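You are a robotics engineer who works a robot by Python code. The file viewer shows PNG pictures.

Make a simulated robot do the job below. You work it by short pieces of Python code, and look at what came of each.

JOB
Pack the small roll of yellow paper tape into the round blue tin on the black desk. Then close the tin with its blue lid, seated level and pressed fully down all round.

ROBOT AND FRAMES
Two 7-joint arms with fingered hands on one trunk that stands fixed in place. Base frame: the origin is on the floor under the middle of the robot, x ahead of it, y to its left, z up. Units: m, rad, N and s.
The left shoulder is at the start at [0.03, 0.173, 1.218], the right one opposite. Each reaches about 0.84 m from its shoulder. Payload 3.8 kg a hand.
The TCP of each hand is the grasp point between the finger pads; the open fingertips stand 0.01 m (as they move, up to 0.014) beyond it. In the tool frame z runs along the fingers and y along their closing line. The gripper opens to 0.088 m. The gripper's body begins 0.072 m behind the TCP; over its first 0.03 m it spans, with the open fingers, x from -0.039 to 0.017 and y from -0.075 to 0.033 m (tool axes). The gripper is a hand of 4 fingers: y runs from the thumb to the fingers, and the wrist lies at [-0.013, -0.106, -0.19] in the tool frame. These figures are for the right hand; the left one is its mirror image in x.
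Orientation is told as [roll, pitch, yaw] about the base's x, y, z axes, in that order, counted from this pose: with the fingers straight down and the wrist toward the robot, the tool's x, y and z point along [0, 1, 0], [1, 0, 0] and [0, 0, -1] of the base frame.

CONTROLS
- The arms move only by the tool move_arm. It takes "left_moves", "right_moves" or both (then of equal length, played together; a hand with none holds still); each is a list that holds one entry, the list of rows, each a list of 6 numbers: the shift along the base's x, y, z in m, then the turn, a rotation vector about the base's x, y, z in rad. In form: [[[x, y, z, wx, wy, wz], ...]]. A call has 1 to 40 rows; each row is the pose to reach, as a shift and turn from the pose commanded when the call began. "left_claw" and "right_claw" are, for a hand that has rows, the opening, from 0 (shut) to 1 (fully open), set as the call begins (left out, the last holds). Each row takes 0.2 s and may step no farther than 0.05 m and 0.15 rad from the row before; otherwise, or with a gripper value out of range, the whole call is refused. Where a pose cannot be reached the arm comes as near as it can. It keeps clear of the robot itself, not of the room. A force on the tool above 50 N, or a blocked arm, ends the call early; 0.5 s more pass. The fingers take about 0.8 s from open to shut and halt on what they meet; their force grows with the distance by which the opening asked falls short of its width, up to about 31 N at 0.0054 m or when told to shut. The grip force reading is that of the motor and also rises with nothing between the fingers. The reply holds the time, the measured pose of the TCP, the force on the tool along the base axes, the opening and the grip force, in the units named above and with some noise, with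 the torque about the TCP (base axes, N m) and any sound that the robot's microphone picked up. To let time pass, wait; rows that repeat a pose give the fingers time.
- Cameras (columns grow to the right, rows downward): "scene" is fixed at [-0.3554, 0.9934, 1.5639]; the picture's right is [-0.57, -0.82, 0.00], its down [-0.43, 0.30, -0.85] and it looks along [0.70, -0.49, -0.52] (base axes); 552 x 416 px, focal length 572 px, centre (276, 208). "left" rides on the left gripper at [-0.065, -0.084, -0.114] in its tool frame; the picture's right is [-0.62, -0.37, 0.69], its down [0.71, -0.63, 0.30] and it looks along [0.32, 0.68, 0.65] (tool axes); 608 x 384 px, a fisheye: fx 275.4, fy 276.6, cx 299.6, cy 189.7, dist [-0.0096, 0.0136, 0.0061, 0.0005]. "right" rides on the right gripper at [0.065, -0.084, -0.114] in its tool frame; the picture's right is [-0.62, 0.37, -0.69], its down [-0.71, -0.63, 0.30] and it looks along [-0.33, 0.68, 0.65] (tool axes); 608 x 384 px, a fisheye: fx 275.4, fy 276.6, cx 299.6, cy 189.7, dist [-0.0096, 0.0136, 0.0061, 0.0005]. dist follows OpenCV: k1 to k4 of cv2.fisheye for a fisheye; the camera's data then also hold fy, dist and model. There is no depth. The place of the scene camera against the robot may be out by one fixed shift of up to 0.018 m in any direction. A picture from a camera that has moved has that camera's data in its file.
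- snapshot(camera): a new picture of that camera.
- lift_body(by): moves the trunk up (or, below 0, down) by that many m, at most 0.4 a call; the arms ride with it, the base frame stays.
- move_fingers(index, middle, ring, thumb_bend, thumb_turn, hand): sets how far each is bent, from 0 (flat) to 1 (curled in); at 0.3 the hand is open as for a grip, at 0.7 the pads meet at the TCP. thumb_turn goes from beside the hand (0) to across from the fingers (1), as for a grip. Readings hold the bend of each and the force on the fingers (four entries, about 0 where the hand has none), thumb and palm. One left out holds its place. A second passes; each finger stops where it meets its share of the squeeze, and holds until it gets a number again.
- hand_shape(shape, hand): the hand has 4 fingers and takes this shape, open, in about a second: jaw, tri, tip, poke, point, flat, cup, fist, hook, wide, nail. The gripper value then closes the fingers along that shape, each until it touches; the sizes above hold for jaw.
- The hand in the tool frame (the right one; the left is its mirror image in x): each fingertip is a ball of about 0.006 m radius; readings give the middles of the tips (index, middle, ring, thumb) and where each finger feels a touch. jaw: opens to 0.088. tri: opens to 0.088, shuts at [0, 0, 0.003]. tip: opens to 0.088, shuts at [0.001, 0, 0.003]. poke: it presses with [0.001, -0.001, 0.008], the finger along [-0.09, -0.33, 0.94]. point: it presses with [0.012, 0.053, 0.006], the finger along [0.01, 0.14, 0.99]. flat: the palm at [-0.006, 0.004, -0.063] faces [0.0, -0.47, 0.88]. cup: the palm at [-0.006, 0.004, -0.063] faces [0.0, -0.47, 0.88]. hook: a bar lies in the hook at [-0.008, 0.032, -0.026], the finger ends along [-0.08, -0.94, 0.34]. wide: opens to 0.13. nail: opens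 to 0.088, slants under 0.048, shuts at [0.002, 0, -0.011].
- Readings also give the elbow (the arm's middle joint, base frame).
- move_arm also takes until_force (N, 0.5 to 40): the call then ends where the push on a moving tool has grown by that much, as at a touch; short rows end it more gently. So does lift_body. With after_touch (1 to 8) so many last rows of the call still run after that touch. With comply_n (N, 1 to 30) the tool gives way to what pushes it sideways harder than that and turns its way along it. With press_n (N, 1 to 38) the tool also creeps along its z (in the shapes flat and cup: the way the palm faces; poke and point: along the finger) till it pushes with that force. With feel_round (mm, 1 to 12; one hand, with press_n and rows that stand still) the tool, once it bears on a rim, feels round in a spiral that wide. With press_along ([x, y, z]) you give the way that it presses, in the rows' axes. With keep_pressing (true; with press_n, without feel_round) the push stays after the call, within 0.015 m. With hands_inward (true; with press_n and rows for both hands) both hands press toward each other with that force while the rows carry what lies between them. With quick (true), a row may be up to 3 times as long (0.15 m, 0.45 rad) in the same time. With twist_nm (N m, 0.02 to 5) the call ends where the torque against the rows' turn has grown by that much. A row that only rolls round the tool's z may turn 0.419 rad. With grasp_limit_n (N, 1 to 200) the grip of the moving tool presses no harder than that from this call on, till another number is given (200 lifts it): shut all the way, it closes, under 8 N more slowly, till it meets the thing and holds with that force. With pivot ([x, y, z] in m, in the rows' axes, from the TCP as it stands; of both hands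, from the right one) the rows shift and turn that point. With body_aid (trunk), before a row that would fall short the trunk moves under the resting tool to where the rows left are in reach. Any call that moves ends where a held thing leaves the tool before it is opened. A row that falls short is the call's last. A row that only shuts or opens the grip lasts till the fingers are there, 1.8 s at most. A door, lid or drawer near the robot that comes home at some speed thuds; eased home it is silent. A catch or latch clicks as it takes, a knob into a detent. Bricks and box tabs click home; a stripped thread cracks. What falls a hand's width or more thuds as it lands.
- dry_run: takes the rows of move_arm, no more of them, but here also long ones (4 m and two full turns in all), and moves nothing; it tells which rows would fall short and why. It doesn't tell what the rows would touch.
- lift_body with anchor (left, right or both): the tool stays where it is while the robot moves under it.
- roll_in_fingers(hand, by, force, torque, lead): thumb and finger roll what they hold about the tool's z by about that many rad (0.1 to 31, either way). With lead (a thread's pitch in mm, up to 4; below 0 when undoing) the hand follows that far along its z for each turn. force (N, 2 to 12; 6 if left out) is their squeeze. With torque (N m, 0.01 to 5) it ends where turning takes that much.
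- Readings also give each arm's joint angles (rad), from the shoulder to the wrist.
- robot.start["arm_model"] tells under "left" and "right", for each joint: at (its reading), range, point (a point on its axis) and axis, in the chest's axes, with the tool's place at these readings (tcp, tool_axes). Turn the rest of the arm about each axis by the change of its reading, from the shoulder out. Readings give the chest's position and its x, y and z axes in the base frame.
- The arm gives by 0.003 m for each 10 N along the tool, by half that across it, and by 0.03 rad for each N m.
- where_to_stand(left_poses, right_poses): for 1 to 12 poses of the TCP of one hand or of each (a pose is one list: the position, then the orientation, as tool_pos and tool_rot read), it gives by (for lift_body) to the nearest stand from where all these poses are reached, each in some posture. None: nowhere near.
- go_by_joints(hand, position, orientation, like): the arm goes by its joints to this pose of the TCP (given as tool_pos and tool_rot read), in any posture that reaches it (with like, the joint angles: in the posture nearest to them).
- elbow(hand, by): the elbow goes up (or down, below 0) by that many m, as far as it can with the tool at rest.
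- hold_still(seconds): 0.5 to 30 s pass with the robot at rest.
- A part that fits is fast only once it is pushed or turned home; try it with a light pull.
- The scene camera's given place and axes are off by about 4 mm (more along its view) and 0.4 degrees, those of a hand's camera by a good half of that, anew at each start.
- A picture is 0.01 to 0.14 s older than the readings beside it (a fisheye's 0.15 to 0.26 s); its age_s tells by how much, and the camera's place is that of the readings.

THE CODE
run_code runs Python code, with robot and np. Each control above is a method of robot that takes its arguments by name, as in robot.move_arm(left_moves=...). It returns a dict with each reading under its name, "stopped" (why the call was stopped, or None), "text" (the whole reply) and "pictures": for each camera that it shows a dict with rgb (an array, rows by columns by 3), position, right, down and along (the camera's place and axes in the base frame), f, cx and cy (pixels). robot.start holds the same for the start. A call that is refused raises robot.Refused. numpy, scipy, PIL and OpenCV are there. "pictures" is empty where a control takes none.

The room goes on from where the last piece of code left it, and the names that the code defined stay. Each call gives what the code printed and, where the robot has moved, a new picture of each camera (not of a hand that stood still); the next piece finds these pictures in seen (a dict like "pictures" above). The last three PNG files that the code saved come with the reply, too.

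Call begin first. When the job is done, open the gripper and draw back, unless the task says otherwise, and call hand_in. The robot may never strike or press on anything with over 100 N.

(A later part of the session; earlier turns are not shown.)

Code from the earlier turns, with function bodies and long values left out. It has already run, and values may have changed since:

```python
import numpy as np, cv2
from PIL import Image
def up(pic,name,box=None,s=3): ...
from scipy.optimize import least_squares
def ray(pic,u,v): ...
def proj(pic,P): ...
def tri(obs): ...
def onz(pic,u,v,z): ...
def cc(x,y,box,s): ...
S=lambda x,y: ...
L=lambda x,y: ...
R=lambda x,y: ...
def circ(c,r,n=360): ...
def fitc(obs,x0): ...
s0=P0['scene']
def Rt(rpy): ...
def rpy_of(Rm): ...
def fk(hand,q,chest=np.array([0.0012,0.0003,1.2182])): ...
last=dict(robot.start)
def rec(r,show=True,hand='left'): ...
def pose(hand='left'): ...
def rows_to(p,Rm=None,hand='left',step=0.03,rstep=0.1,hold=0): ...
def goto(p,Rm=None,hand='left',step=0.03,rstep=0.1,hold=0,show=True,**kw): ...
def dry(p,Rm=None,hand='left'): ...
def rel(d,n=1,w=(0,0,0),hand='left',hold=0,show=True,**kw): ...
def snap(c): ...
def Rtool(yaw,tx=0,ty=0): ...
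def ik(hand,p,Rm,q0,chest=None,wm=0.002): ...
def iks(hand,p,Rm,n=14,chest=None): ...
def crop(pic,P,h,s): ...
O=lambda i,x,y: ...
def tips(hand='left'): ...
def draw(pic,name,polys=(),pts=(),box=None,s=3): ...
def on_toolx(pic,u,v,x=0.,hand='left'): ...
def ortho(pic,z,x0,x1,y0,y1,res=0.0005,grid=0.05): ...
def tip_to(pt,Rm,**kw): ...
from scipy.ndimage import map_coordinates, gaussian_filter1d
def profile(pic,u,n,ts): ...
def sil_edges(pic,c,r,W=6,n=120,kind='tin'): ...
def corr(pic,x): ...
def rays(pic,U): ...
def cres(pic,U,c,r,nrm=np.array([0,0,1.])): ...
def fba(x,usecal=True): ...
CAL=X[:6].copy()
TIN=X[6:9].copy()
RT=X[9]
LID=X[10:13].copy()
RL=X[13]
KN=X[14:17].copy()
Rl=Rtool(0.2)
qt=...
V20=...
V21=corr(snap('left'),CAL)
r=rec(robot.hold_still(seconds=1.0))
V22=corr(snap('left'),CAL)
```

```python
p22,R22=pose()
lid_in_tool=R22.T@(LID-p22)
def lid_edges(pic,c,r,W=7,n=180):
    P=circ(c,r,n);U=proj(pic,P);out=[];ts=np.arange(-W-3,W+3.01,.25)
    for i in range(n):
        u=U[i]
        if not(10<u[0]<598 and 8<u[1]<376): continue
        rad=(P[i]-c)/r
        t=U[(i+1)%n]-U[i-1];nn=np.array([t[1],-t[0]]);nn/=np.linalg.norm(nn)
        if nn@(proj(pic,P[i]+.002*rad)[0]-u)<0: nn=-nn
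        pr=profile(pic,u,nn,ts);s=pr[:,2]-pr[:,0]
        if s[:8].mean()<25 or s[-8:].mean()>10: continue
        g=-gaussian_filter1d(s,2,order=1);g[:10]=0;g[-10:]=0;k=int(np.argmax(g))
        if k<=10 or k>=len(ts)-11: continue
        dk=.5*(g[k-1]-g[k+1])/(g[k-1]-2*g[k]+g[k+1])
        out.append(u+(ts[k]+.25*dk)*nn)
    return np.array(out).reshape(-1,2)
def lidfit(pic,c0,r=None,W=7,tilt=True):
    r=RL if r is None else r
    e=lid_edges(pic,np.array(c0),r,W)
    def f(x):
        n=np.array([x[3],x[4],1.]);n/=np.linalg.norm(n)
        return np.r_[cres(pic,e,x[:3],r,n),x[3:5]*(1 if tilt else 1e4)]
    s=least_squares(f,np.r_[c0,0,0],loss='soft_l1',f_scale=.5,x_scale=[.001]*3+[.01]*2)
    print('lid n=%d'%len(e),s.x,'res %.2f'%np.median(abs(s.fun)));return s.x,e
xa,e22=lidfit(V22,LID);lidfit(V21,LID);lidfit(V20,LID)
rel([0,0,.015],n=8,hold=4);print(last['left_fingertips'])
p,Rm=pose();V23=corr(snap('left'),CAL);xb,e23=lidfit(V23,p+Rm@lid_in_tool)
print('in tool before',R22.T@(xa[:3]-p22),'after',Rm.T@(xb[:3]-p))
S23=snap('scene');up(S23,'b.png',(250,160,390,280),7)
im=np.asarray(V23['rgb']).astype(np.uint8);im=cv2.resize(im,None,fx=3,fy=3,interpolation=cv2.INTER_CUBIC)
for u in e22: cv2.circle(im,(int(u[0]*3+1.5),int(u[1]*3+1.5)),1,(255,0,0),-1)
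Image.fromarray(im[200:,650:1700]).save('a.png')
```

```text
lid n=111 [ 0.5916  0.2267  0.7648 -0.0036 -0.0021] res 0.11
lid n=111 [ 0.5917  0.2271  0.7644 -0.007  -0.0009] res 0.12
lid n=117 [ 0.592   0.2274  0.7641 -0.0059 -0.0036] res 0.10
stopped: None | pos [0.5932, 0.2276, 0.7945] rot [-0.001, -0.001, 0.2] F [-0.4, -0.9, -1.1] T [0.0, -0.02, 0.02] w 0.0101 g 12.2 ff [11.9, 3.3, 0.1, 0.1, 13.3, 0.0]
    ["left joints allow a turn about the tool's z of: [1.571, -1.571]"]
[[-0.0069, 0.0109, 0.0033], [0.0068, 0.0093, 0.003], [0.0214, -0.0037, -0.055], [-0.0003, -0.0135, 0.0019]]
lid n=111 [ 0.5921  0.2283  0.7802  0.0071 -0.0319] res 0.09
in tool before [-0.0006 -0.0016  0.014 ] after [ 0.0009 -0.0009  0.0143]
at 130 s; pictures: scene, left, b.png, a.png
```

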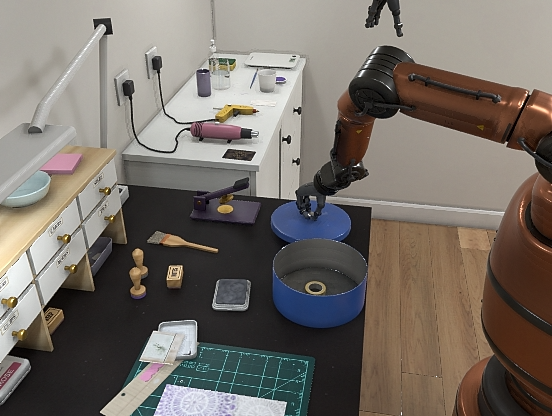

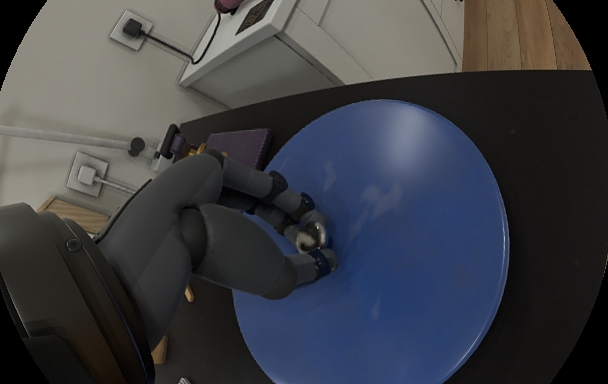

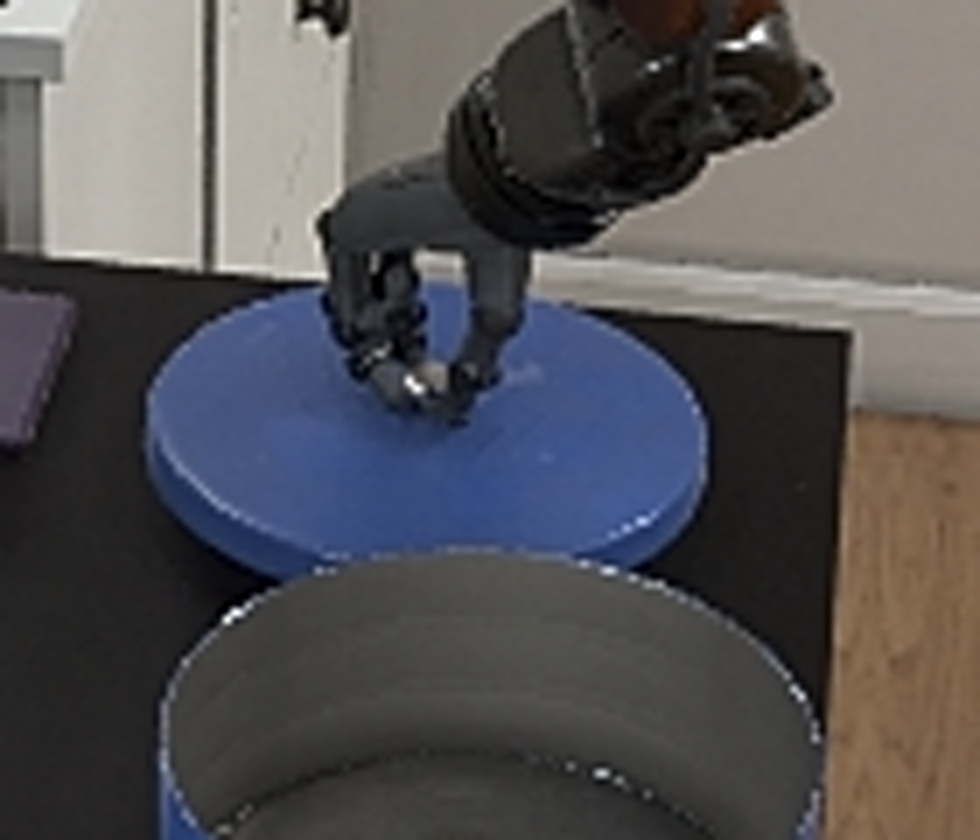

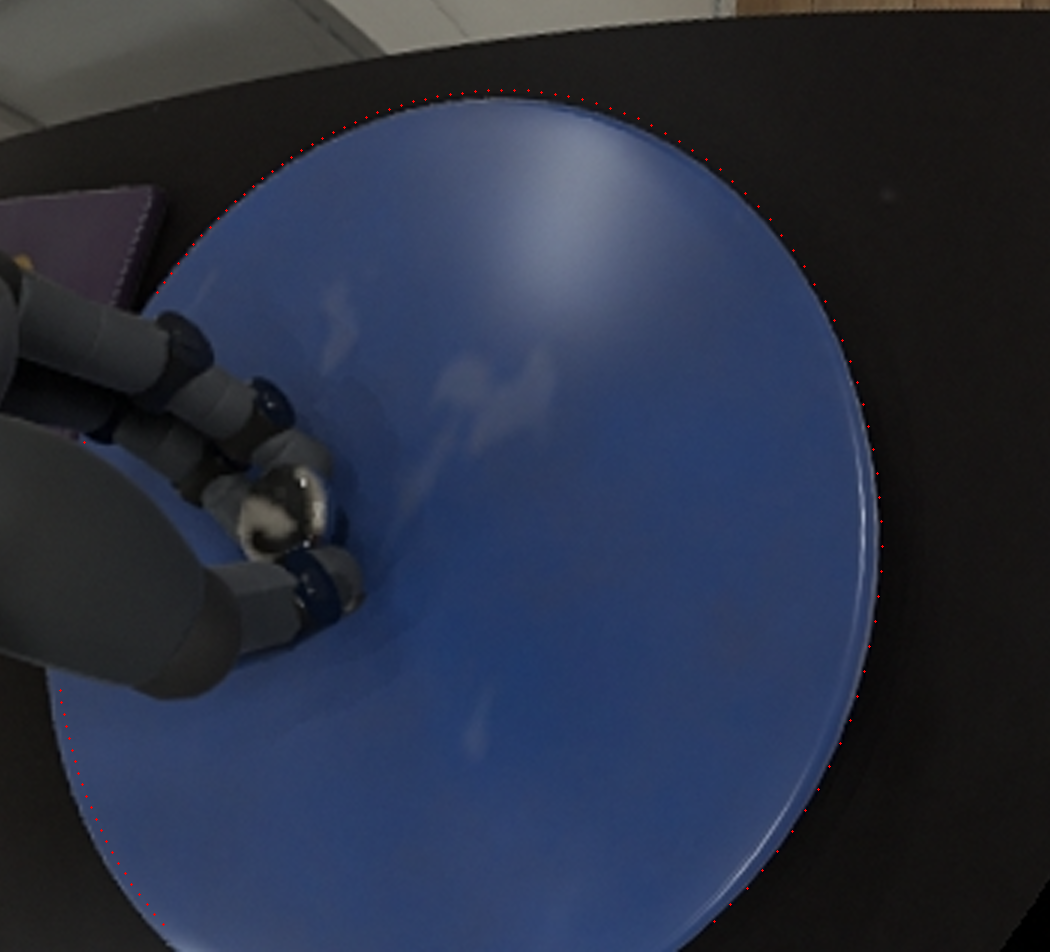

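```python
lit=Rm.T@(xb[:3]-p)
p,_=pose();goto([p[0],p[1],.90],Rl,step=0.01,hold=1)
dry([TIN[0],TIN[1],.90],Rl)
goto([TIN[0],TIN[1],.90],Rl,step=0.012,hold=4);print(last['left_joint angles'],last['left_fingertips'])
p,Rm=pose();V24=corr(snap('left'),CAL);xb,e=lidfit(V24,p+Rm@lit);print(Rm.T@(xb[:3]-p))
draw(V24,'a.png',[circ(TIN,RT,100)],[],None,2)
```

```text
stopped: None | pos [0.5933, 0.2279, 0.901] rot [-0.001, -0.001, 0.2] F [0.6, 0.4, -1.3] T [0.03, 0.01, -0.03] w 0.0101 g 12.2 ff [12.6, 3.3, 0.0, 0.1, 13.6, 0.0]
    ["left joints allow a turn about the tool's z of: [1.92, -1.92]"]
every row is in reach
left fingertips at the last pose, as now bent (base frame): [[0.39, 0.368, 0.895], [0.386, 0.381, 0.896], [0.37, 0.392, 0.954], [0.366, 0.37, 0.897]]
stopped: None | pos [0.3773, 0.3714, 0.9] rot [-0.001, -0.001, 0.2] F [-0.3, 0.3, -1.5] T [0.02, -0.04, -0.04] w 0.0101 g 12.0 ff [12.7, 2.7, 0.0, 0.0, 16.7, 0.0]
    ["left joints allow a turn about the tool's z of: [3.665, -6.283]"]
[1.035, 0.642, 0.351, 2.279, 0.054, -0.52, -0.81] [[-0.0081, 0.0107, 0.003], [0.0068, 0.0093, 0.003], [0.0214, -0.0037, -0.055], [-0.0006, -0.0122, 0.002]]
lid n=101 [ 0.3781  0.3699  0.8861  0.0001 -0.024 ] res 0.14
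[-0.0016  0.0005  0.0139]
at 138 s; pictures: scene, left, a.png
```

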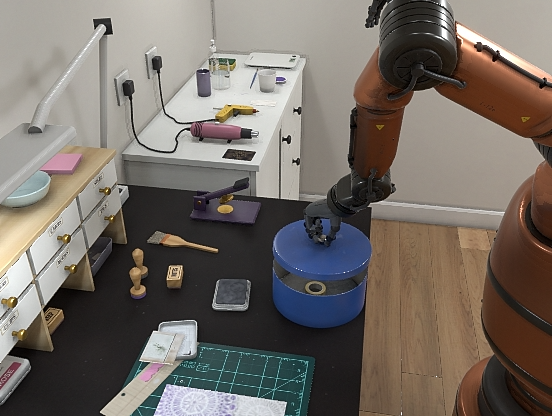

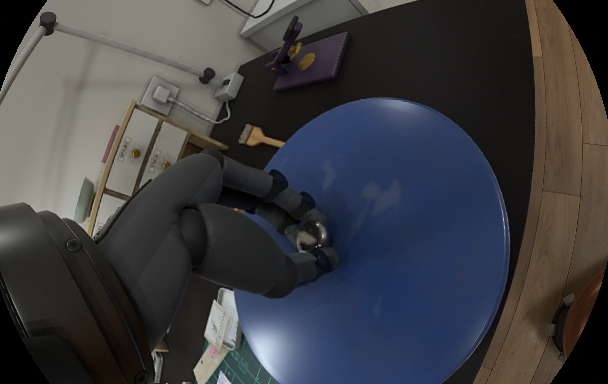

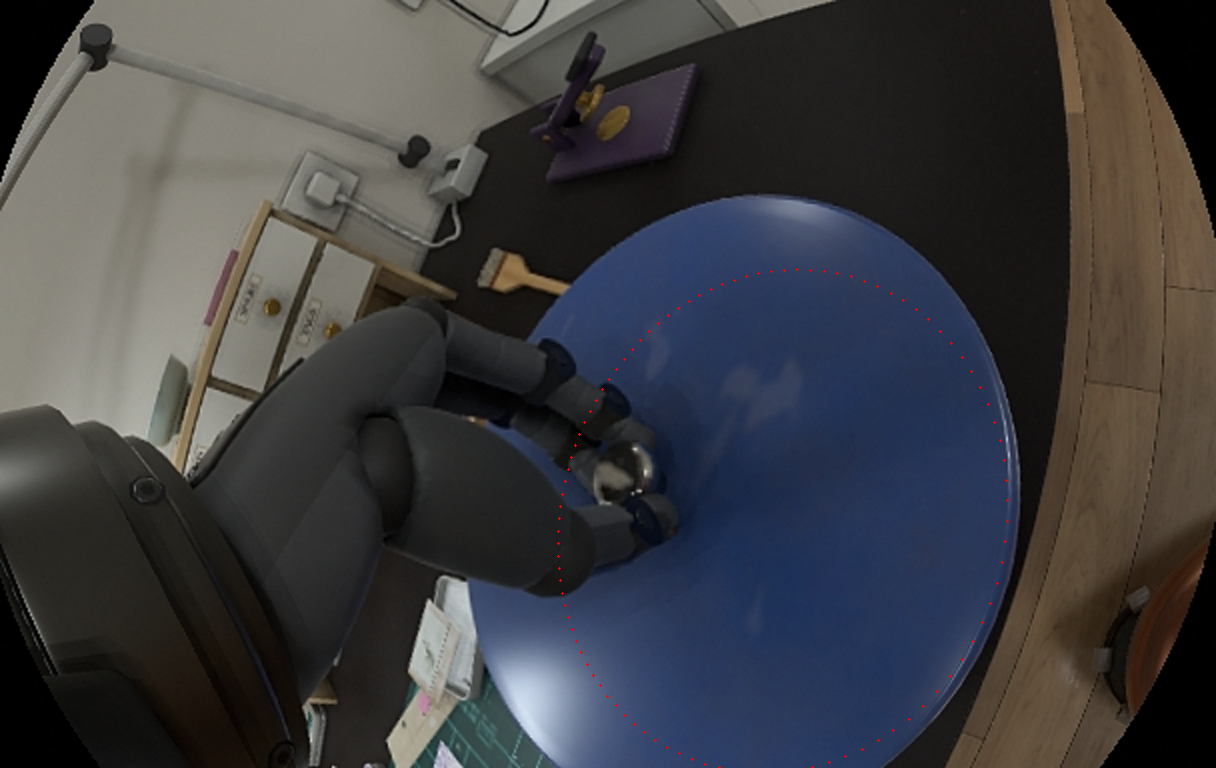

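```python
tgt=TIN[:2]+[-.0005,-.0003];nb=np.array([-.005,-.002])
def meas():
    global lit
    robot.hold_still(seconds=0.5);rec(robot.hold_still(seconds=0.5),False)
    p,Rm=pose();V=corr(snap('left'),CAL);x,e=lidfit(V,p+Rm@lit);lit=Rm.T@(x[:3]-p)
    print('   err xy',x[:2]-tgt,'tilt',x[3:5]-nb,'gap',round(x[2]-.0143-TIN[2],4),'in tool',lit,'F',last['left_force'],last['left_finger forces']);return x
def fix(x,zedge,n=6):
    nn=x[3:5]-nb
    rel(np.r_[tgt-x[:2],zedge-x[2]],n=n,w=(nn[1],-nn[0],0),pivot=[0,0,-0.014],hold=2,until_force=3,show=False);print(last['stopped'])
x=meas();fix(x,.862,n=10)
x=meas();fix(x,.855)
x=meas()
S25=snap('scene');draw(S25,'a.png',[],[],(255,200,385,335),8)
```

```text
lid n=101 [ 0.3781  0.37    0.8861 -0.0001 -0.0235] res 0.11
   err xy [-0.0005 -0.0023] tilt [ 0.0049 -0.0215] gap 0.0369 in tool [-0.0015  0.0005  0.0139] F [0.1, -0.3, -0.8] [12.6, 2.7, 0.0, 0.0, 16.6, 0.0]
None
lid n=99 [ 0.3785  0.3751  0.861  -0.0014  0.0029] res 0.10
   err xy [-0.0001  0.0028] tilt [0.0036 0.0049] gap 0.0119 in tool [-0.0004 -0.0002  0.014 ] F [0.2, 0.3, -1.2] [13.0, 3.2, 0.1, 0.0, 15.5, 0.0]
None
lid n=101 [ 0.3785  0.3721  0.8558 -0.0014 -0.041 ] res 0.11
   err xy [-0.0001 -0.0001] tilt [ 0.0036 -0.039 ] gap 0.0067 in tool [0.0016 0.0005 0.0133] F [0.1, -0.8, -1.3] [14.9, 6.6, 0.1, 0.1, 15.9, 0.0]
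at 145 s; pictures: scene, left, a.png
```

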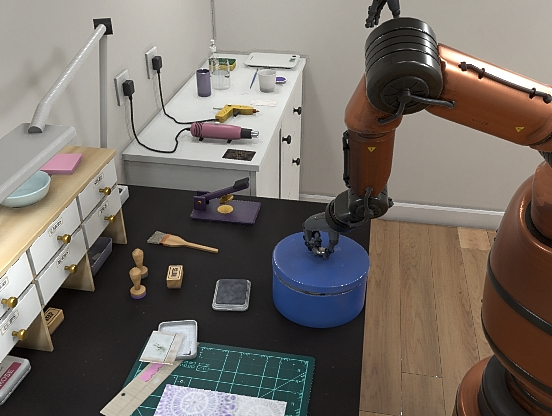

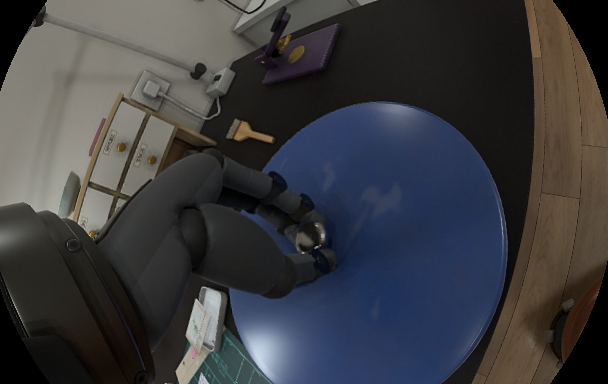

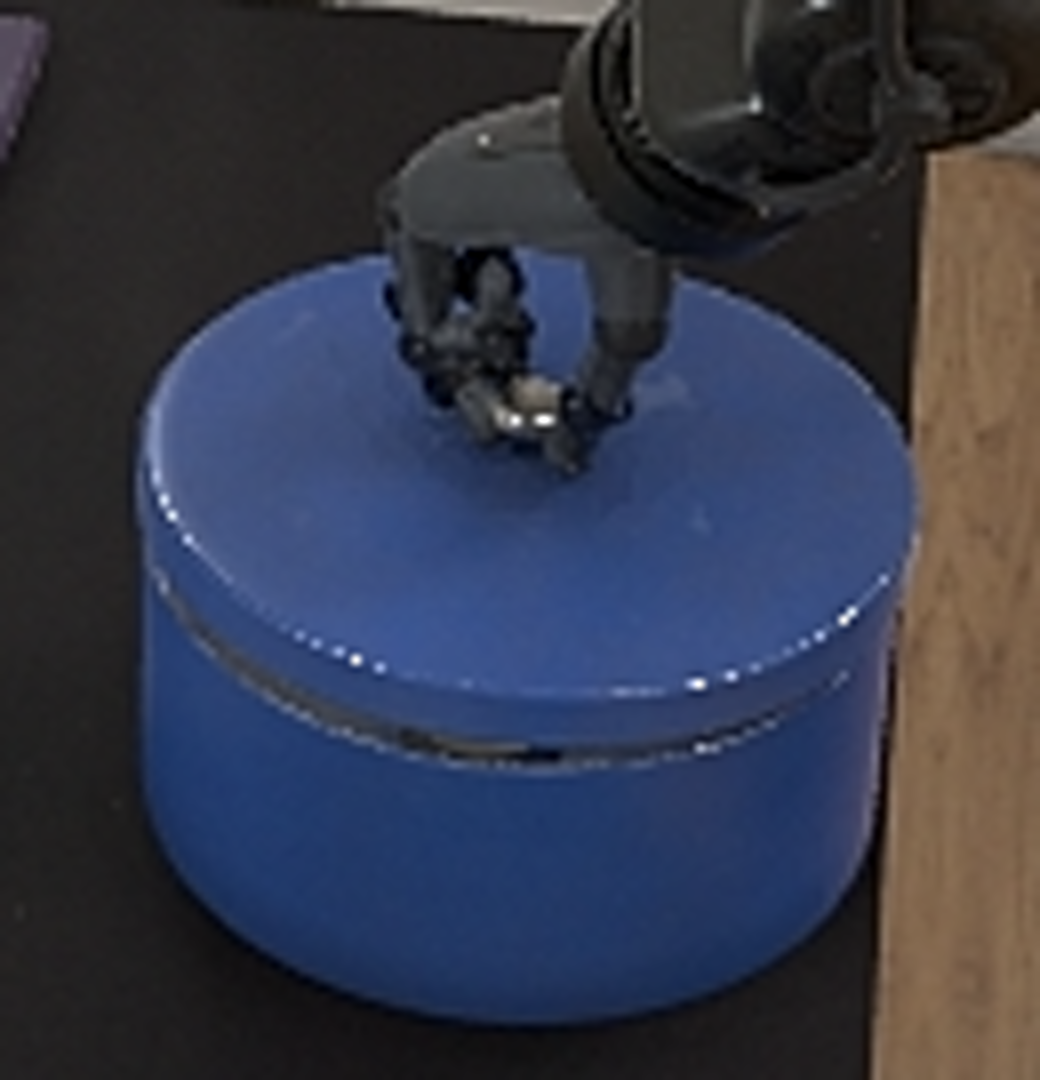

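```python
for i in range(5):
    x=meas();print('   ',last['left_fingertips'][0],last['left_fingertips'][1],last['left_fingertips'][3],last['left_tool_pos'],last['left_tool_rot'])
```

```text
lid n=99 [ 0.3785  0.3721  0.8558 -0.0009 -0.0408] res 0.08
   err xy [-0.0001 -0.0001] tilt [ 0.0041 -0.0388] gap 0.0067 in tool [0.0017 0.0006 0.0133] F [-0.4, 0.2, -2.5] [16.6, 6.7, 0.1, 0.1, 14.8, 0.0]
    [-0.0071, 0.0109, 0.0043] [0.0068, 0.0093, 0.003] [0.0003, -0.0122, 0.0019] [0.3781, 0.3706, 0.8692] [-0.018, -0.008, 0.198]
lid n=100 [ 0.3785  0.372   0.8559  0.0052 -0.0418] res 0.12
   err xy [-0.0001 -0.0003] tilt [ 0.0102 -0.0398] gap 0.0067 in tool [0.0015 0.0005 0.0133] F [-0.6, -0.2, -1.5] [17.2, 6.8, 0.0, 0.1, 14.3, 0.0]
    [-0.0071, 0.0109, 0.0043] [0.0067, 0.0079, 0.0038] [0.0003, -0.0122, 0.0019] [0.3781, 0.3706, 0.8692] [-0.018, -0.008, 0.198]
lid n=99 [ 0.3785  0.372   0.8559  0.0061 -0.0408] res 0.10
   err xy [-0.0001 -0.0003] tilt [ 0.0111 -0.0388] gap 0.0068 in tool [0.0015 0.0005 0.0132] F [0.3, -0.1, -0.5] [17.3, 6.9, 0.0, 0.0, 14.3, 0.1]
    [-0.0071, 0.0109, 0.0043] [0.0067, 0.0079, 0.0038] [0.0003, -0.0122, 0.0019] [0.3781, 0.3706, 0.8692] [-0.018, -0.008, 0.198]
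lid n=99 [ 0.3785  0.372   0.8559  0.0064 -0.0408] res 0.09
   err xy [-0.0001 -0.0003] tilt [ 0.0114 -0.0388] gap 0.0068 in tool [0.0015 0.0006 0.0132] F [-0.1, -0.9, -1.7] [17.3, 6.8, 0.1, 0.0, 14.3, 0.0]
    [-0.0071, 0.0109, 0.0043] [0.0067, 0.0079, 0.0038] [0.0003, -0.0122, 0.0019] [0.3781, 0.3706, 0.8692] [-0.018, -0.008, 0.198]
lid n=99 [ 0.3785  0.372   0.8559  0.0059 -0.0419] res 0.10
   err xy [-0.0001 -0.0003] tilt [ 0.0109 -0.0399] gap 0.0067 in tool [0.0014 0.0006 0.0133] F [0.0, 1.0, -0.9] [17.0, 7.1, 0.1, 0.0, 14.3, 0.0]
    [-0.0071, 0.0109, 0.0043] [0.0063, 0.0097, 0.003] [0.0003, -0.0122, 0.0019] [0.3781, 0.3707, 0.8692] [-0.018, -0.008, 0.198]
at 150 s; pictures: scene
```

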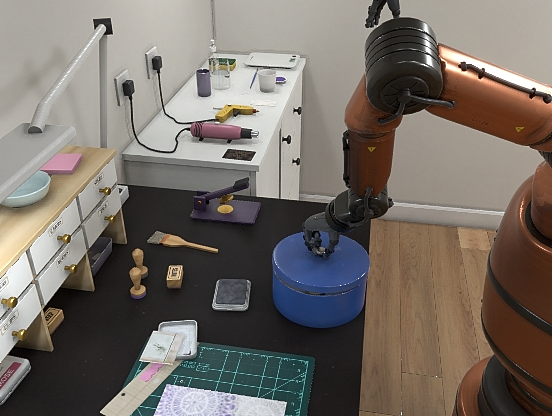

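```python
fix(x,.8530,n=8);x=meas()
if np.abs(x[3:5]-nb).max()>.008 or np.abs(x[:2]-tgt).max()>.0005:
    fix(x,.8522,n=5);x=meas()
S25=snap('scene');draw(S25,'a.png',[],[],(255,200,385,335),8)
```

```text
None
lid n=102 [ 0.3796  0.3726  0.8524 -0.001   0.0019] res 0.09
   err xy [0.001  0.0003] tilt [0.004  0.0039] gap 0.0033 in tool [ 0.0003 -0.      0.0148] F [-0.2, -0.2, -1.1] [14.9, 7.6, 0.0, 0.1, 14.9, 0.0]
None
lid n=103 [ 0.3792  0.3727  0.8516 -0.0098  0.0024] res 0.09
   err xy [0.0006 0.0004] tilt [-0.0048  0.0044] gap 0.0024 in tool [0.0022 0.0015 0.0143] F [-0.3, 0.5, -2.0] [14.9, 7.2, 0.1, 0.1, 16.3, 0.0]
at 156 s; pictures: scene, left, a.png
```

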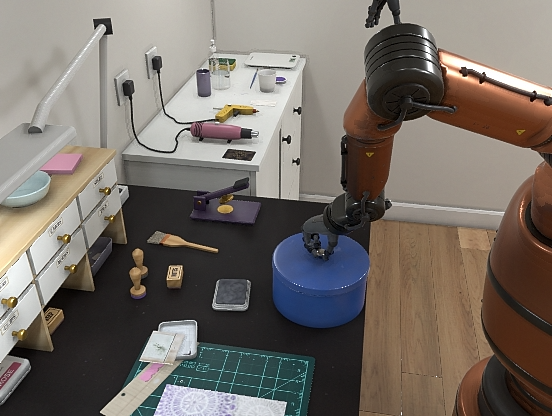

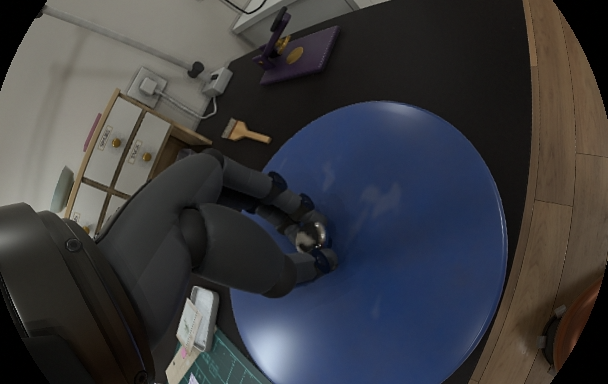

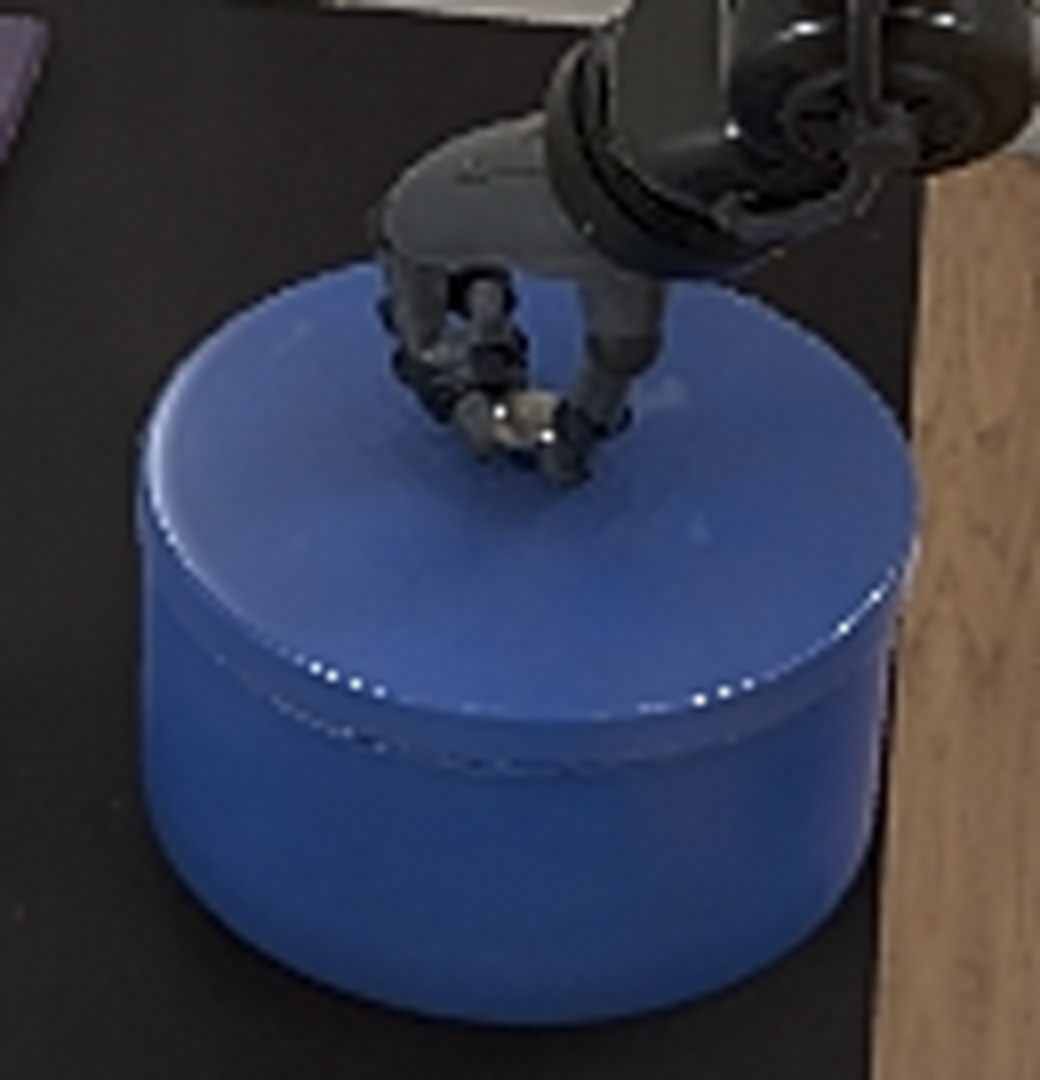

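```python
rel([0,0,-.018],n=18,until_force=4);x=meas()
S25=snap('scene');draw(S25,'a.png',[],[],(255,200,385,335),8)
```

```text
stopped: stopped in row 18 (left hand): the force on the tool changed by as much as was asked; the commanded pose now lies on the row's line, as far along as the tool got | pos [0.3784, 0.3747, 0.8499] rot [-0.058, -0.003, 0.198] F [1.4, 0.5, -0.4] T [0.0, 0.1, 0.02] w 0.0084 g 12.0 ff [14.6, 8.0, 0.0, 0.0, 15.2, 0.0]
    ["left joints allow a turn about the tool's z of: [3.665, -6.283]", 'heard: snap', "stopped in row 18 (left hand): the force on the tool changed by as much as was asked; the commanded pose now lies on the row's line, as far along as the tool got"]
lid n=64 [ 0.3762  0.3705  0.836  -0.0045  0.0001] res 0.08
   err xy [-0.0024 -0.0018] tilt [0.0005 0.0021] gap -0.0132 in tool [-0.0029 -0.0027  0.0142] F [0.9, 0.3, -1.2] [13.4, 8.6, 0.0, 0.0, 15.2, 0.0]
at 161 s; pictures: scene, left, a.png
```

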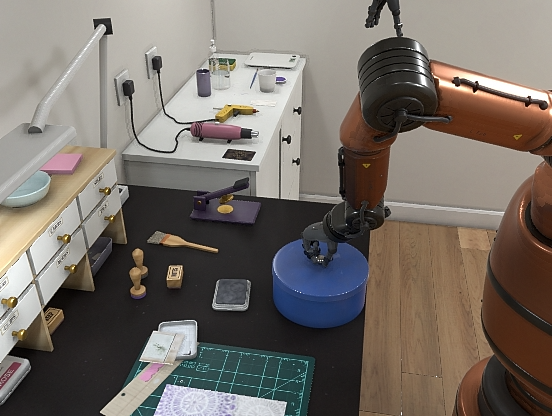

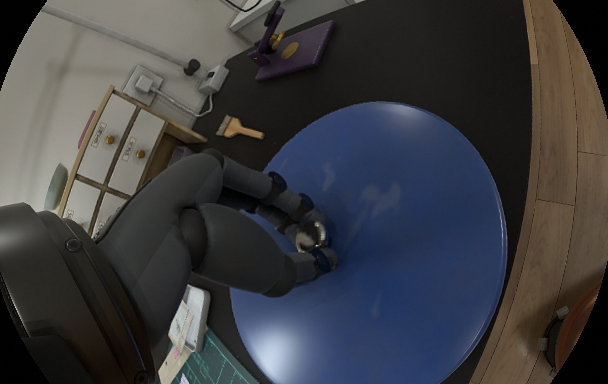

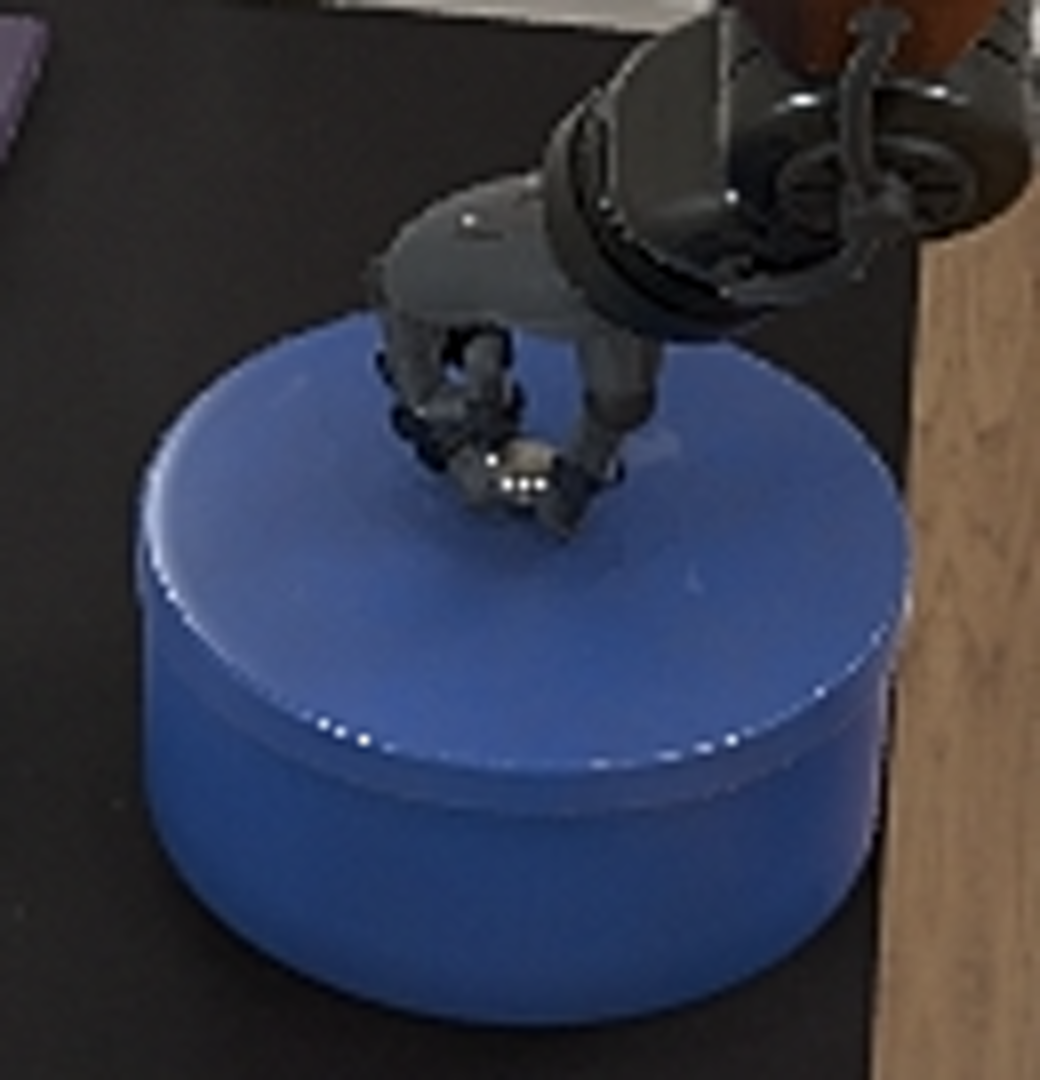

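```python
r=rel([0,0,0],n=12,press_n=20);print(r['left_fingertips'],tips())
r=rec(robot.hold_still(seconds=0.5))
V26=corr(snap('left'),CAL);x,e=lidfit(V26,[.379,.3725,.835])
S26=snap('scene');draw(S26,'a.png',[],[],(255,200,385,335),8)
draw(V26,'b.png',[circ(x[:3],RL,100)],[],None,2)
```

```text
stopped: None | pos [0.3779, 0.3747, 0.8494] rot [-0.056, -0.014, 0.2] F [-3.0, 1.4, 21.2] T [-0.1, 0.29, -0.01] w 0.0105 g 11.7 ff [13.9, 6.3, 0.0, 0.1, 30.2, 0.0]
    ["left joints allow a turn about the tool's z of: [3.665, -6.283]"]
[[-0.0064, 0.011, 0.0033], [0.0083, 0.0092, 0.0023], [0.0214, -0.0037, -0.055], [0.0003, -0.012, 0.0017]] [[0.39   0.3704 0.8466]
 [0.3853 0.3845 0.8468]
 [0.3687 0.3978 0.9031]
 [0.3661 0.3725 0.8475]]
stopped: None | pos [0.3779, 0.3747, 0.8494] rot [-0.056, -0.014, 0.2] F [-2.1, 1.7, 20.2] T [-0.12, 0.27, -0.04] w 0.0105 g 11.9 ff [14.1, 6.3, 0.0, 0.0, 29.3, 0.1]
lid n=112 [ 0.3781  0.3725  0.8368 -0.0032 -0.0013] res 0.10
at 164 s; pictures: scene, a.png, b.png
```

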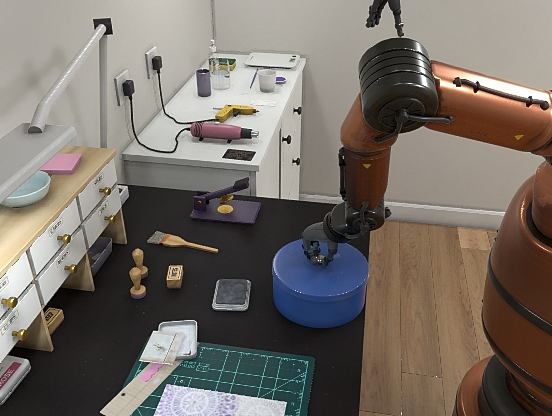

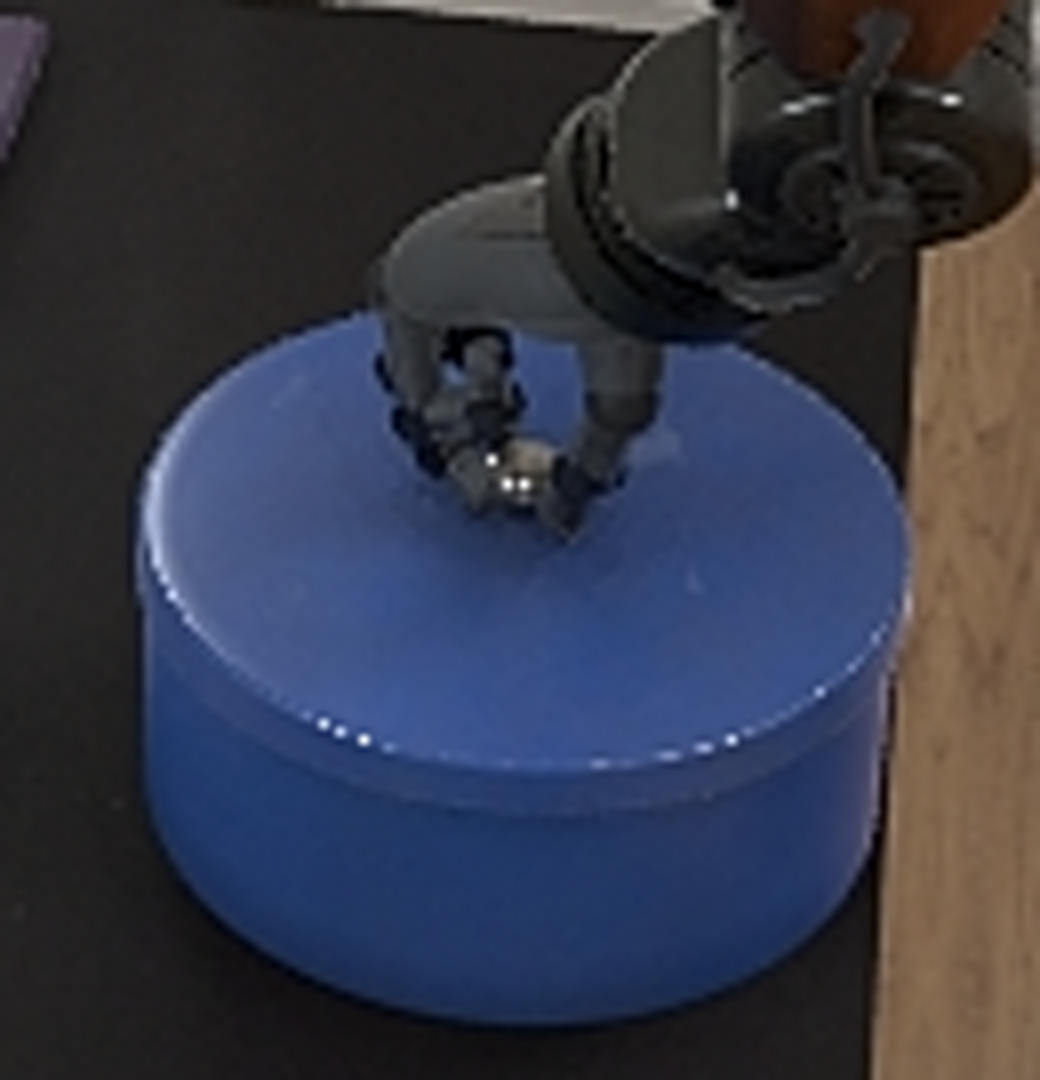

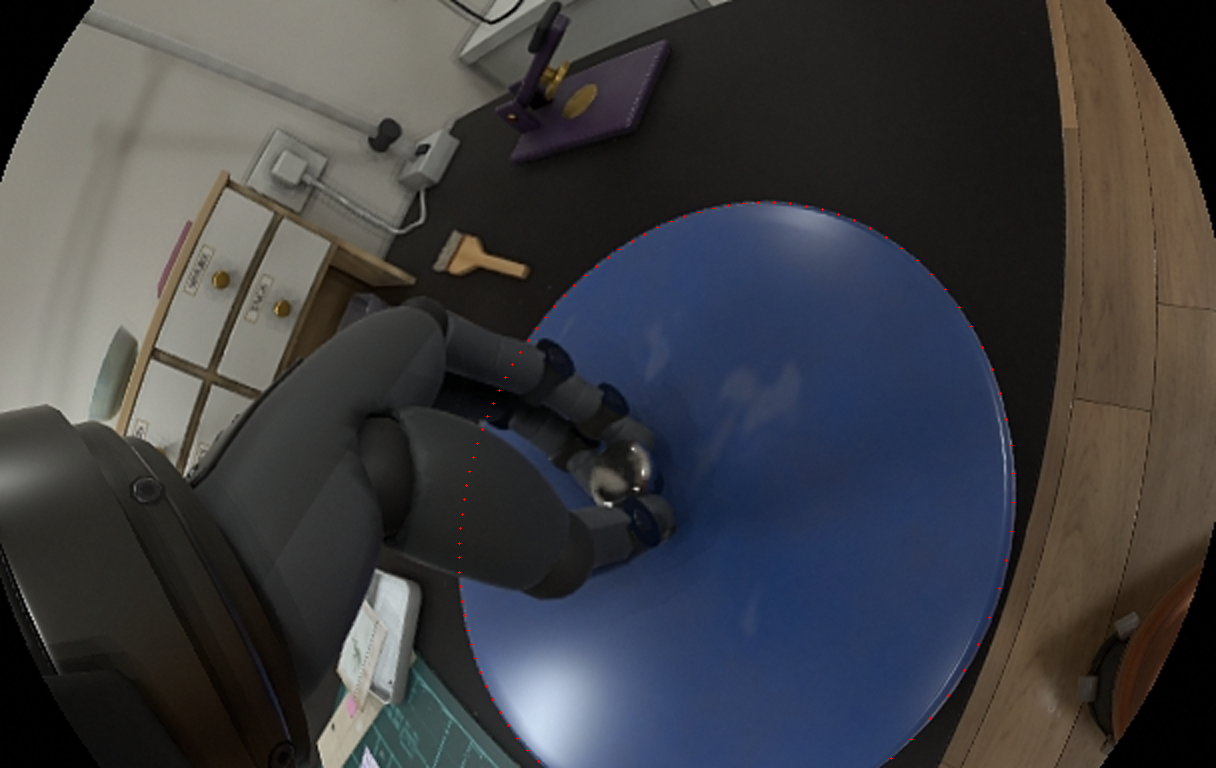

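```python
rel([0,0,.005],n=5,hold=2)
if last['left_force'][2]>4: rel([0,0,.0003*(last['left_force'][2]-1)],n=2,hold=2)
rel([0,0,0],n=6,left_claw=0.45)
rel([0,0,.06],n=8,hold=1)
rec(robot.hand_shape(shape='poke',hand='left'))
goto([.379,.3725,.90],Rl,hold=3);print(last['left_fingertips'])
V27=corr(snap('left'),CAL);x,e=lidfit(V27,[.379,.3725,.836])
```

```text
stopped: None | pos [0.3773, 0.3735, 0.8499] rot [-0.056, -0.014, 0.2] F [0.0, 1.7, 8.2] T [-0.01, 0.14, 0.01] w 0.0105 g 11.9 ff [12.6, 5.9, 0.1, 0.0, 20.3, 0.1]
    ["left joints allow a turn about the tool's z of: [3.665, -6.283]"]
stopped: None | pos [0.3773, 0.3734, 0.8499] rot [-0.055, -0.013, 0.199] F [1.2, 2.0, 3.7] T [-0.03, 0.13, -0.01] w 0.0105 g 12.1 ff [12.0, 5.8, 0.0, 0.0, 17.4, 0.0]
    ["left joints allow a turn about the tool's z of: [3.665, -6.283]"]
stopped: None | pos [0.3799, 0.3729, 0.8497] rot [-0.057, -0.013, 0.199] F [0.8, -0.3, 2.2] T [0.0, 0.07, 0.03] w 0.0392 g 0.0 ff [0.0, 0.1, 0.1, 0.1, 1.9, 0.0]
    ["left joints allow a turn about the tool's z of: [3.665, -6.283]"]
stopped: None | pos [0.3779, 0.3731, 0.9074] rot [-0.057, -0.013, 0.199] F [1.1, 0.6, 0.1] T [0.0, 0.01, -0.01] w 0.0402 g 0.0 ff [0.1, 0.0, 0.0, 0.0, 0.0, 0.0]
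    ["left joints allow a turn about the tool's z of: [3.665, -6.283]"]
stopped: None | pos [0.3779, 0.3731, 0.9073] rot [-0.057, -0.013, 0.199] F [0.3, -0.3, 0.0] T [-0.01, 0.01, 0.0] w 0.0 g 0.2 ff [0.0, 0.0, 0.0, 0.0, 0.0, 0.0]
stopped: None | pos [0.3798, 0.3721, 0.9002] rot [-0.001, 0.0, 0.2] F [0.5, -0.3, -1.1] T [0.03, 0.03, 0.01] w 0.0 g 0.1 ff [0.1, 0.0, 0.0, 0.1, 0.0, 0.1]
    ["left joints allow a turn about the tool's z of: [3.665, -6.283]"]
[[-0.0016, -0.0009, 0.001], [0.0071, -0.0036, -0.0383], [0.0208, -0.0069, -0.0469], [-0.005, -0.0029, -0.0336]]
lid n=125 [ 0.379   0.3714  0.8363 -0.0024 -0.0039] res 0.10
at 175 s; pictures: scene, left
```

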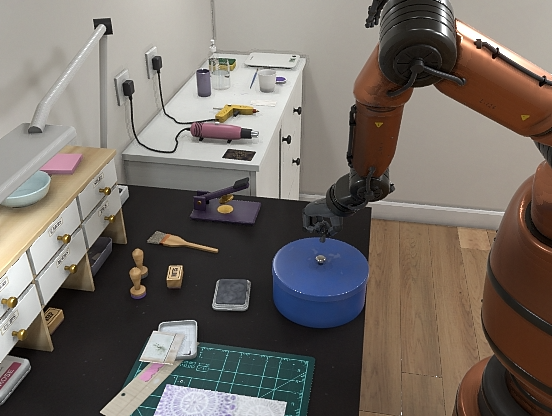

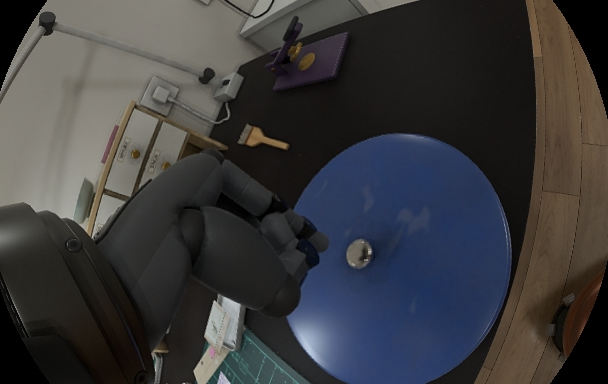

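```python
Rk=Rtool(0.3,10,0);res=[]
for a in np.radians([20,80,140,200,260,320]):
    xy=TIN[:2]+.078*np.array([np.cos(a),np.sin(a)])
    pt=np.r_[xy,.872]-Rk@np.array(last['left_fingertips'][0])
    t=robot.dry_run(left_moves=[rows_to(pt,Rk,'left',0.04,0.14)])['text']
    if not t.startswith('every'): print('skip',round(np.degrees(a)),t);continue
    goto(pt,Rk,step=0.02,hold=1,show=False)
    rel([0,0,-.020],n=5,until_force=3,show=False)
    r=rel([0,0,-.016],n=14,until_force=12,show=False)
    r2=rec(robot.hold_still(seconds=0.5),False)
    tp=tips()[0];res.append(tp)
    print(round(np.degrees(a)),tp,'F',r2['left_force'],(r['stopped'] or '')[:18],[l for l in r['text'].split('\n') if 'heard' in l])
    rel([0,0,.032],n=5,show=False)
```

```text
20 [0.4535 0.399  0.8427] F [-1.0, -0.3, 4.0] stopped in row 14  []
80 [0.3947 0.4508 0.8422] F [-0.5, 0.8, 1.8] stopped in row 14  []
140 [0.3219 0.4237 0.844 ] F [-0.5, 0.7, 3.6] stopped in row 13  []
200 [0.3079 0.347  0.8424] F [-0.7, 1.7, 5.4] stopped in row 13  []
260 [0.3671 0.2973 0.8423] F [-0.6, -1.0, 2.2] stopped in row 13  []
320 [0.4365 0.3242 0.844 ] F [0.0, 0.1, 0.7] stopped in row 14  []
at 223 s; pictures: scene, left
```

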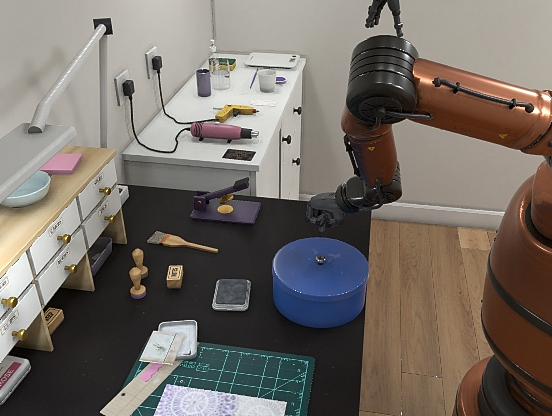

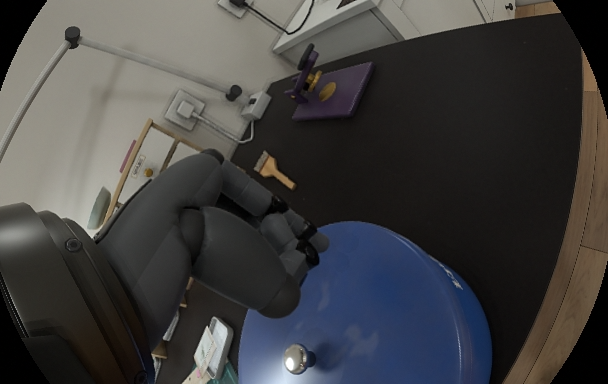

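```python
goto([.40,.39,.95],Rtool(0.2),step=0.02,hold=3,show=False)
Va=corr(snap('left'),CAL);lidfit(Va,[.379,.3725,.836])
goto([.33,.42,1.05],Rtool(0.1),step=0.02,hold=2,show=False)
rec(robot.hand_shape(shape='jaw',hand='left'));rel([0,0,0],n=4,left_claw=1.0)
Sf=snap('scene');Vf=corr(snap('left'),CAL)
draw(Sf,'a.png',[],[],(255,210,385,335),8)
Image.fromarray(np.hstack([draw(s0,None,box=(0,150,390,416),s=2),draw(Sf,None,box=(0,150,390,416),s=2)])).save('b.png')
draw(Vf,'c.png',box=(250,30,560,330),s=3)
```

```text
lid n=152 [0.3793 0.3712 0.837  0.0025 0.0016] res 0.09
stopped: None | pos [0.3297, 0.4217, 1.0509] rot [0.005, -0.002, 0.099] F [-0.6, -0.5, 0.4] T [0.0, -0.02, -0.02] w 0.0796 g 0.1 ff [0.0, 0.0, 0.0, 0.0, 0.0, 0.0]
stopped: None | pos [0.3297, 0.4217, 1.0509] rot [0.005, -0.002, 0.099] F [-0.3, 0.0, -0.3] T [-0.02, 0.03, 0.0] w 0.0807 g 0.1 ff [0.0, 0.1, 0.0, 0.0, 0.0, 0.0]
    ["left joints allow a turn about the tool's z of: [3.491, -6.283]"]
at 229 s; pictures: scene, left, a.png, b.png, c.png
```

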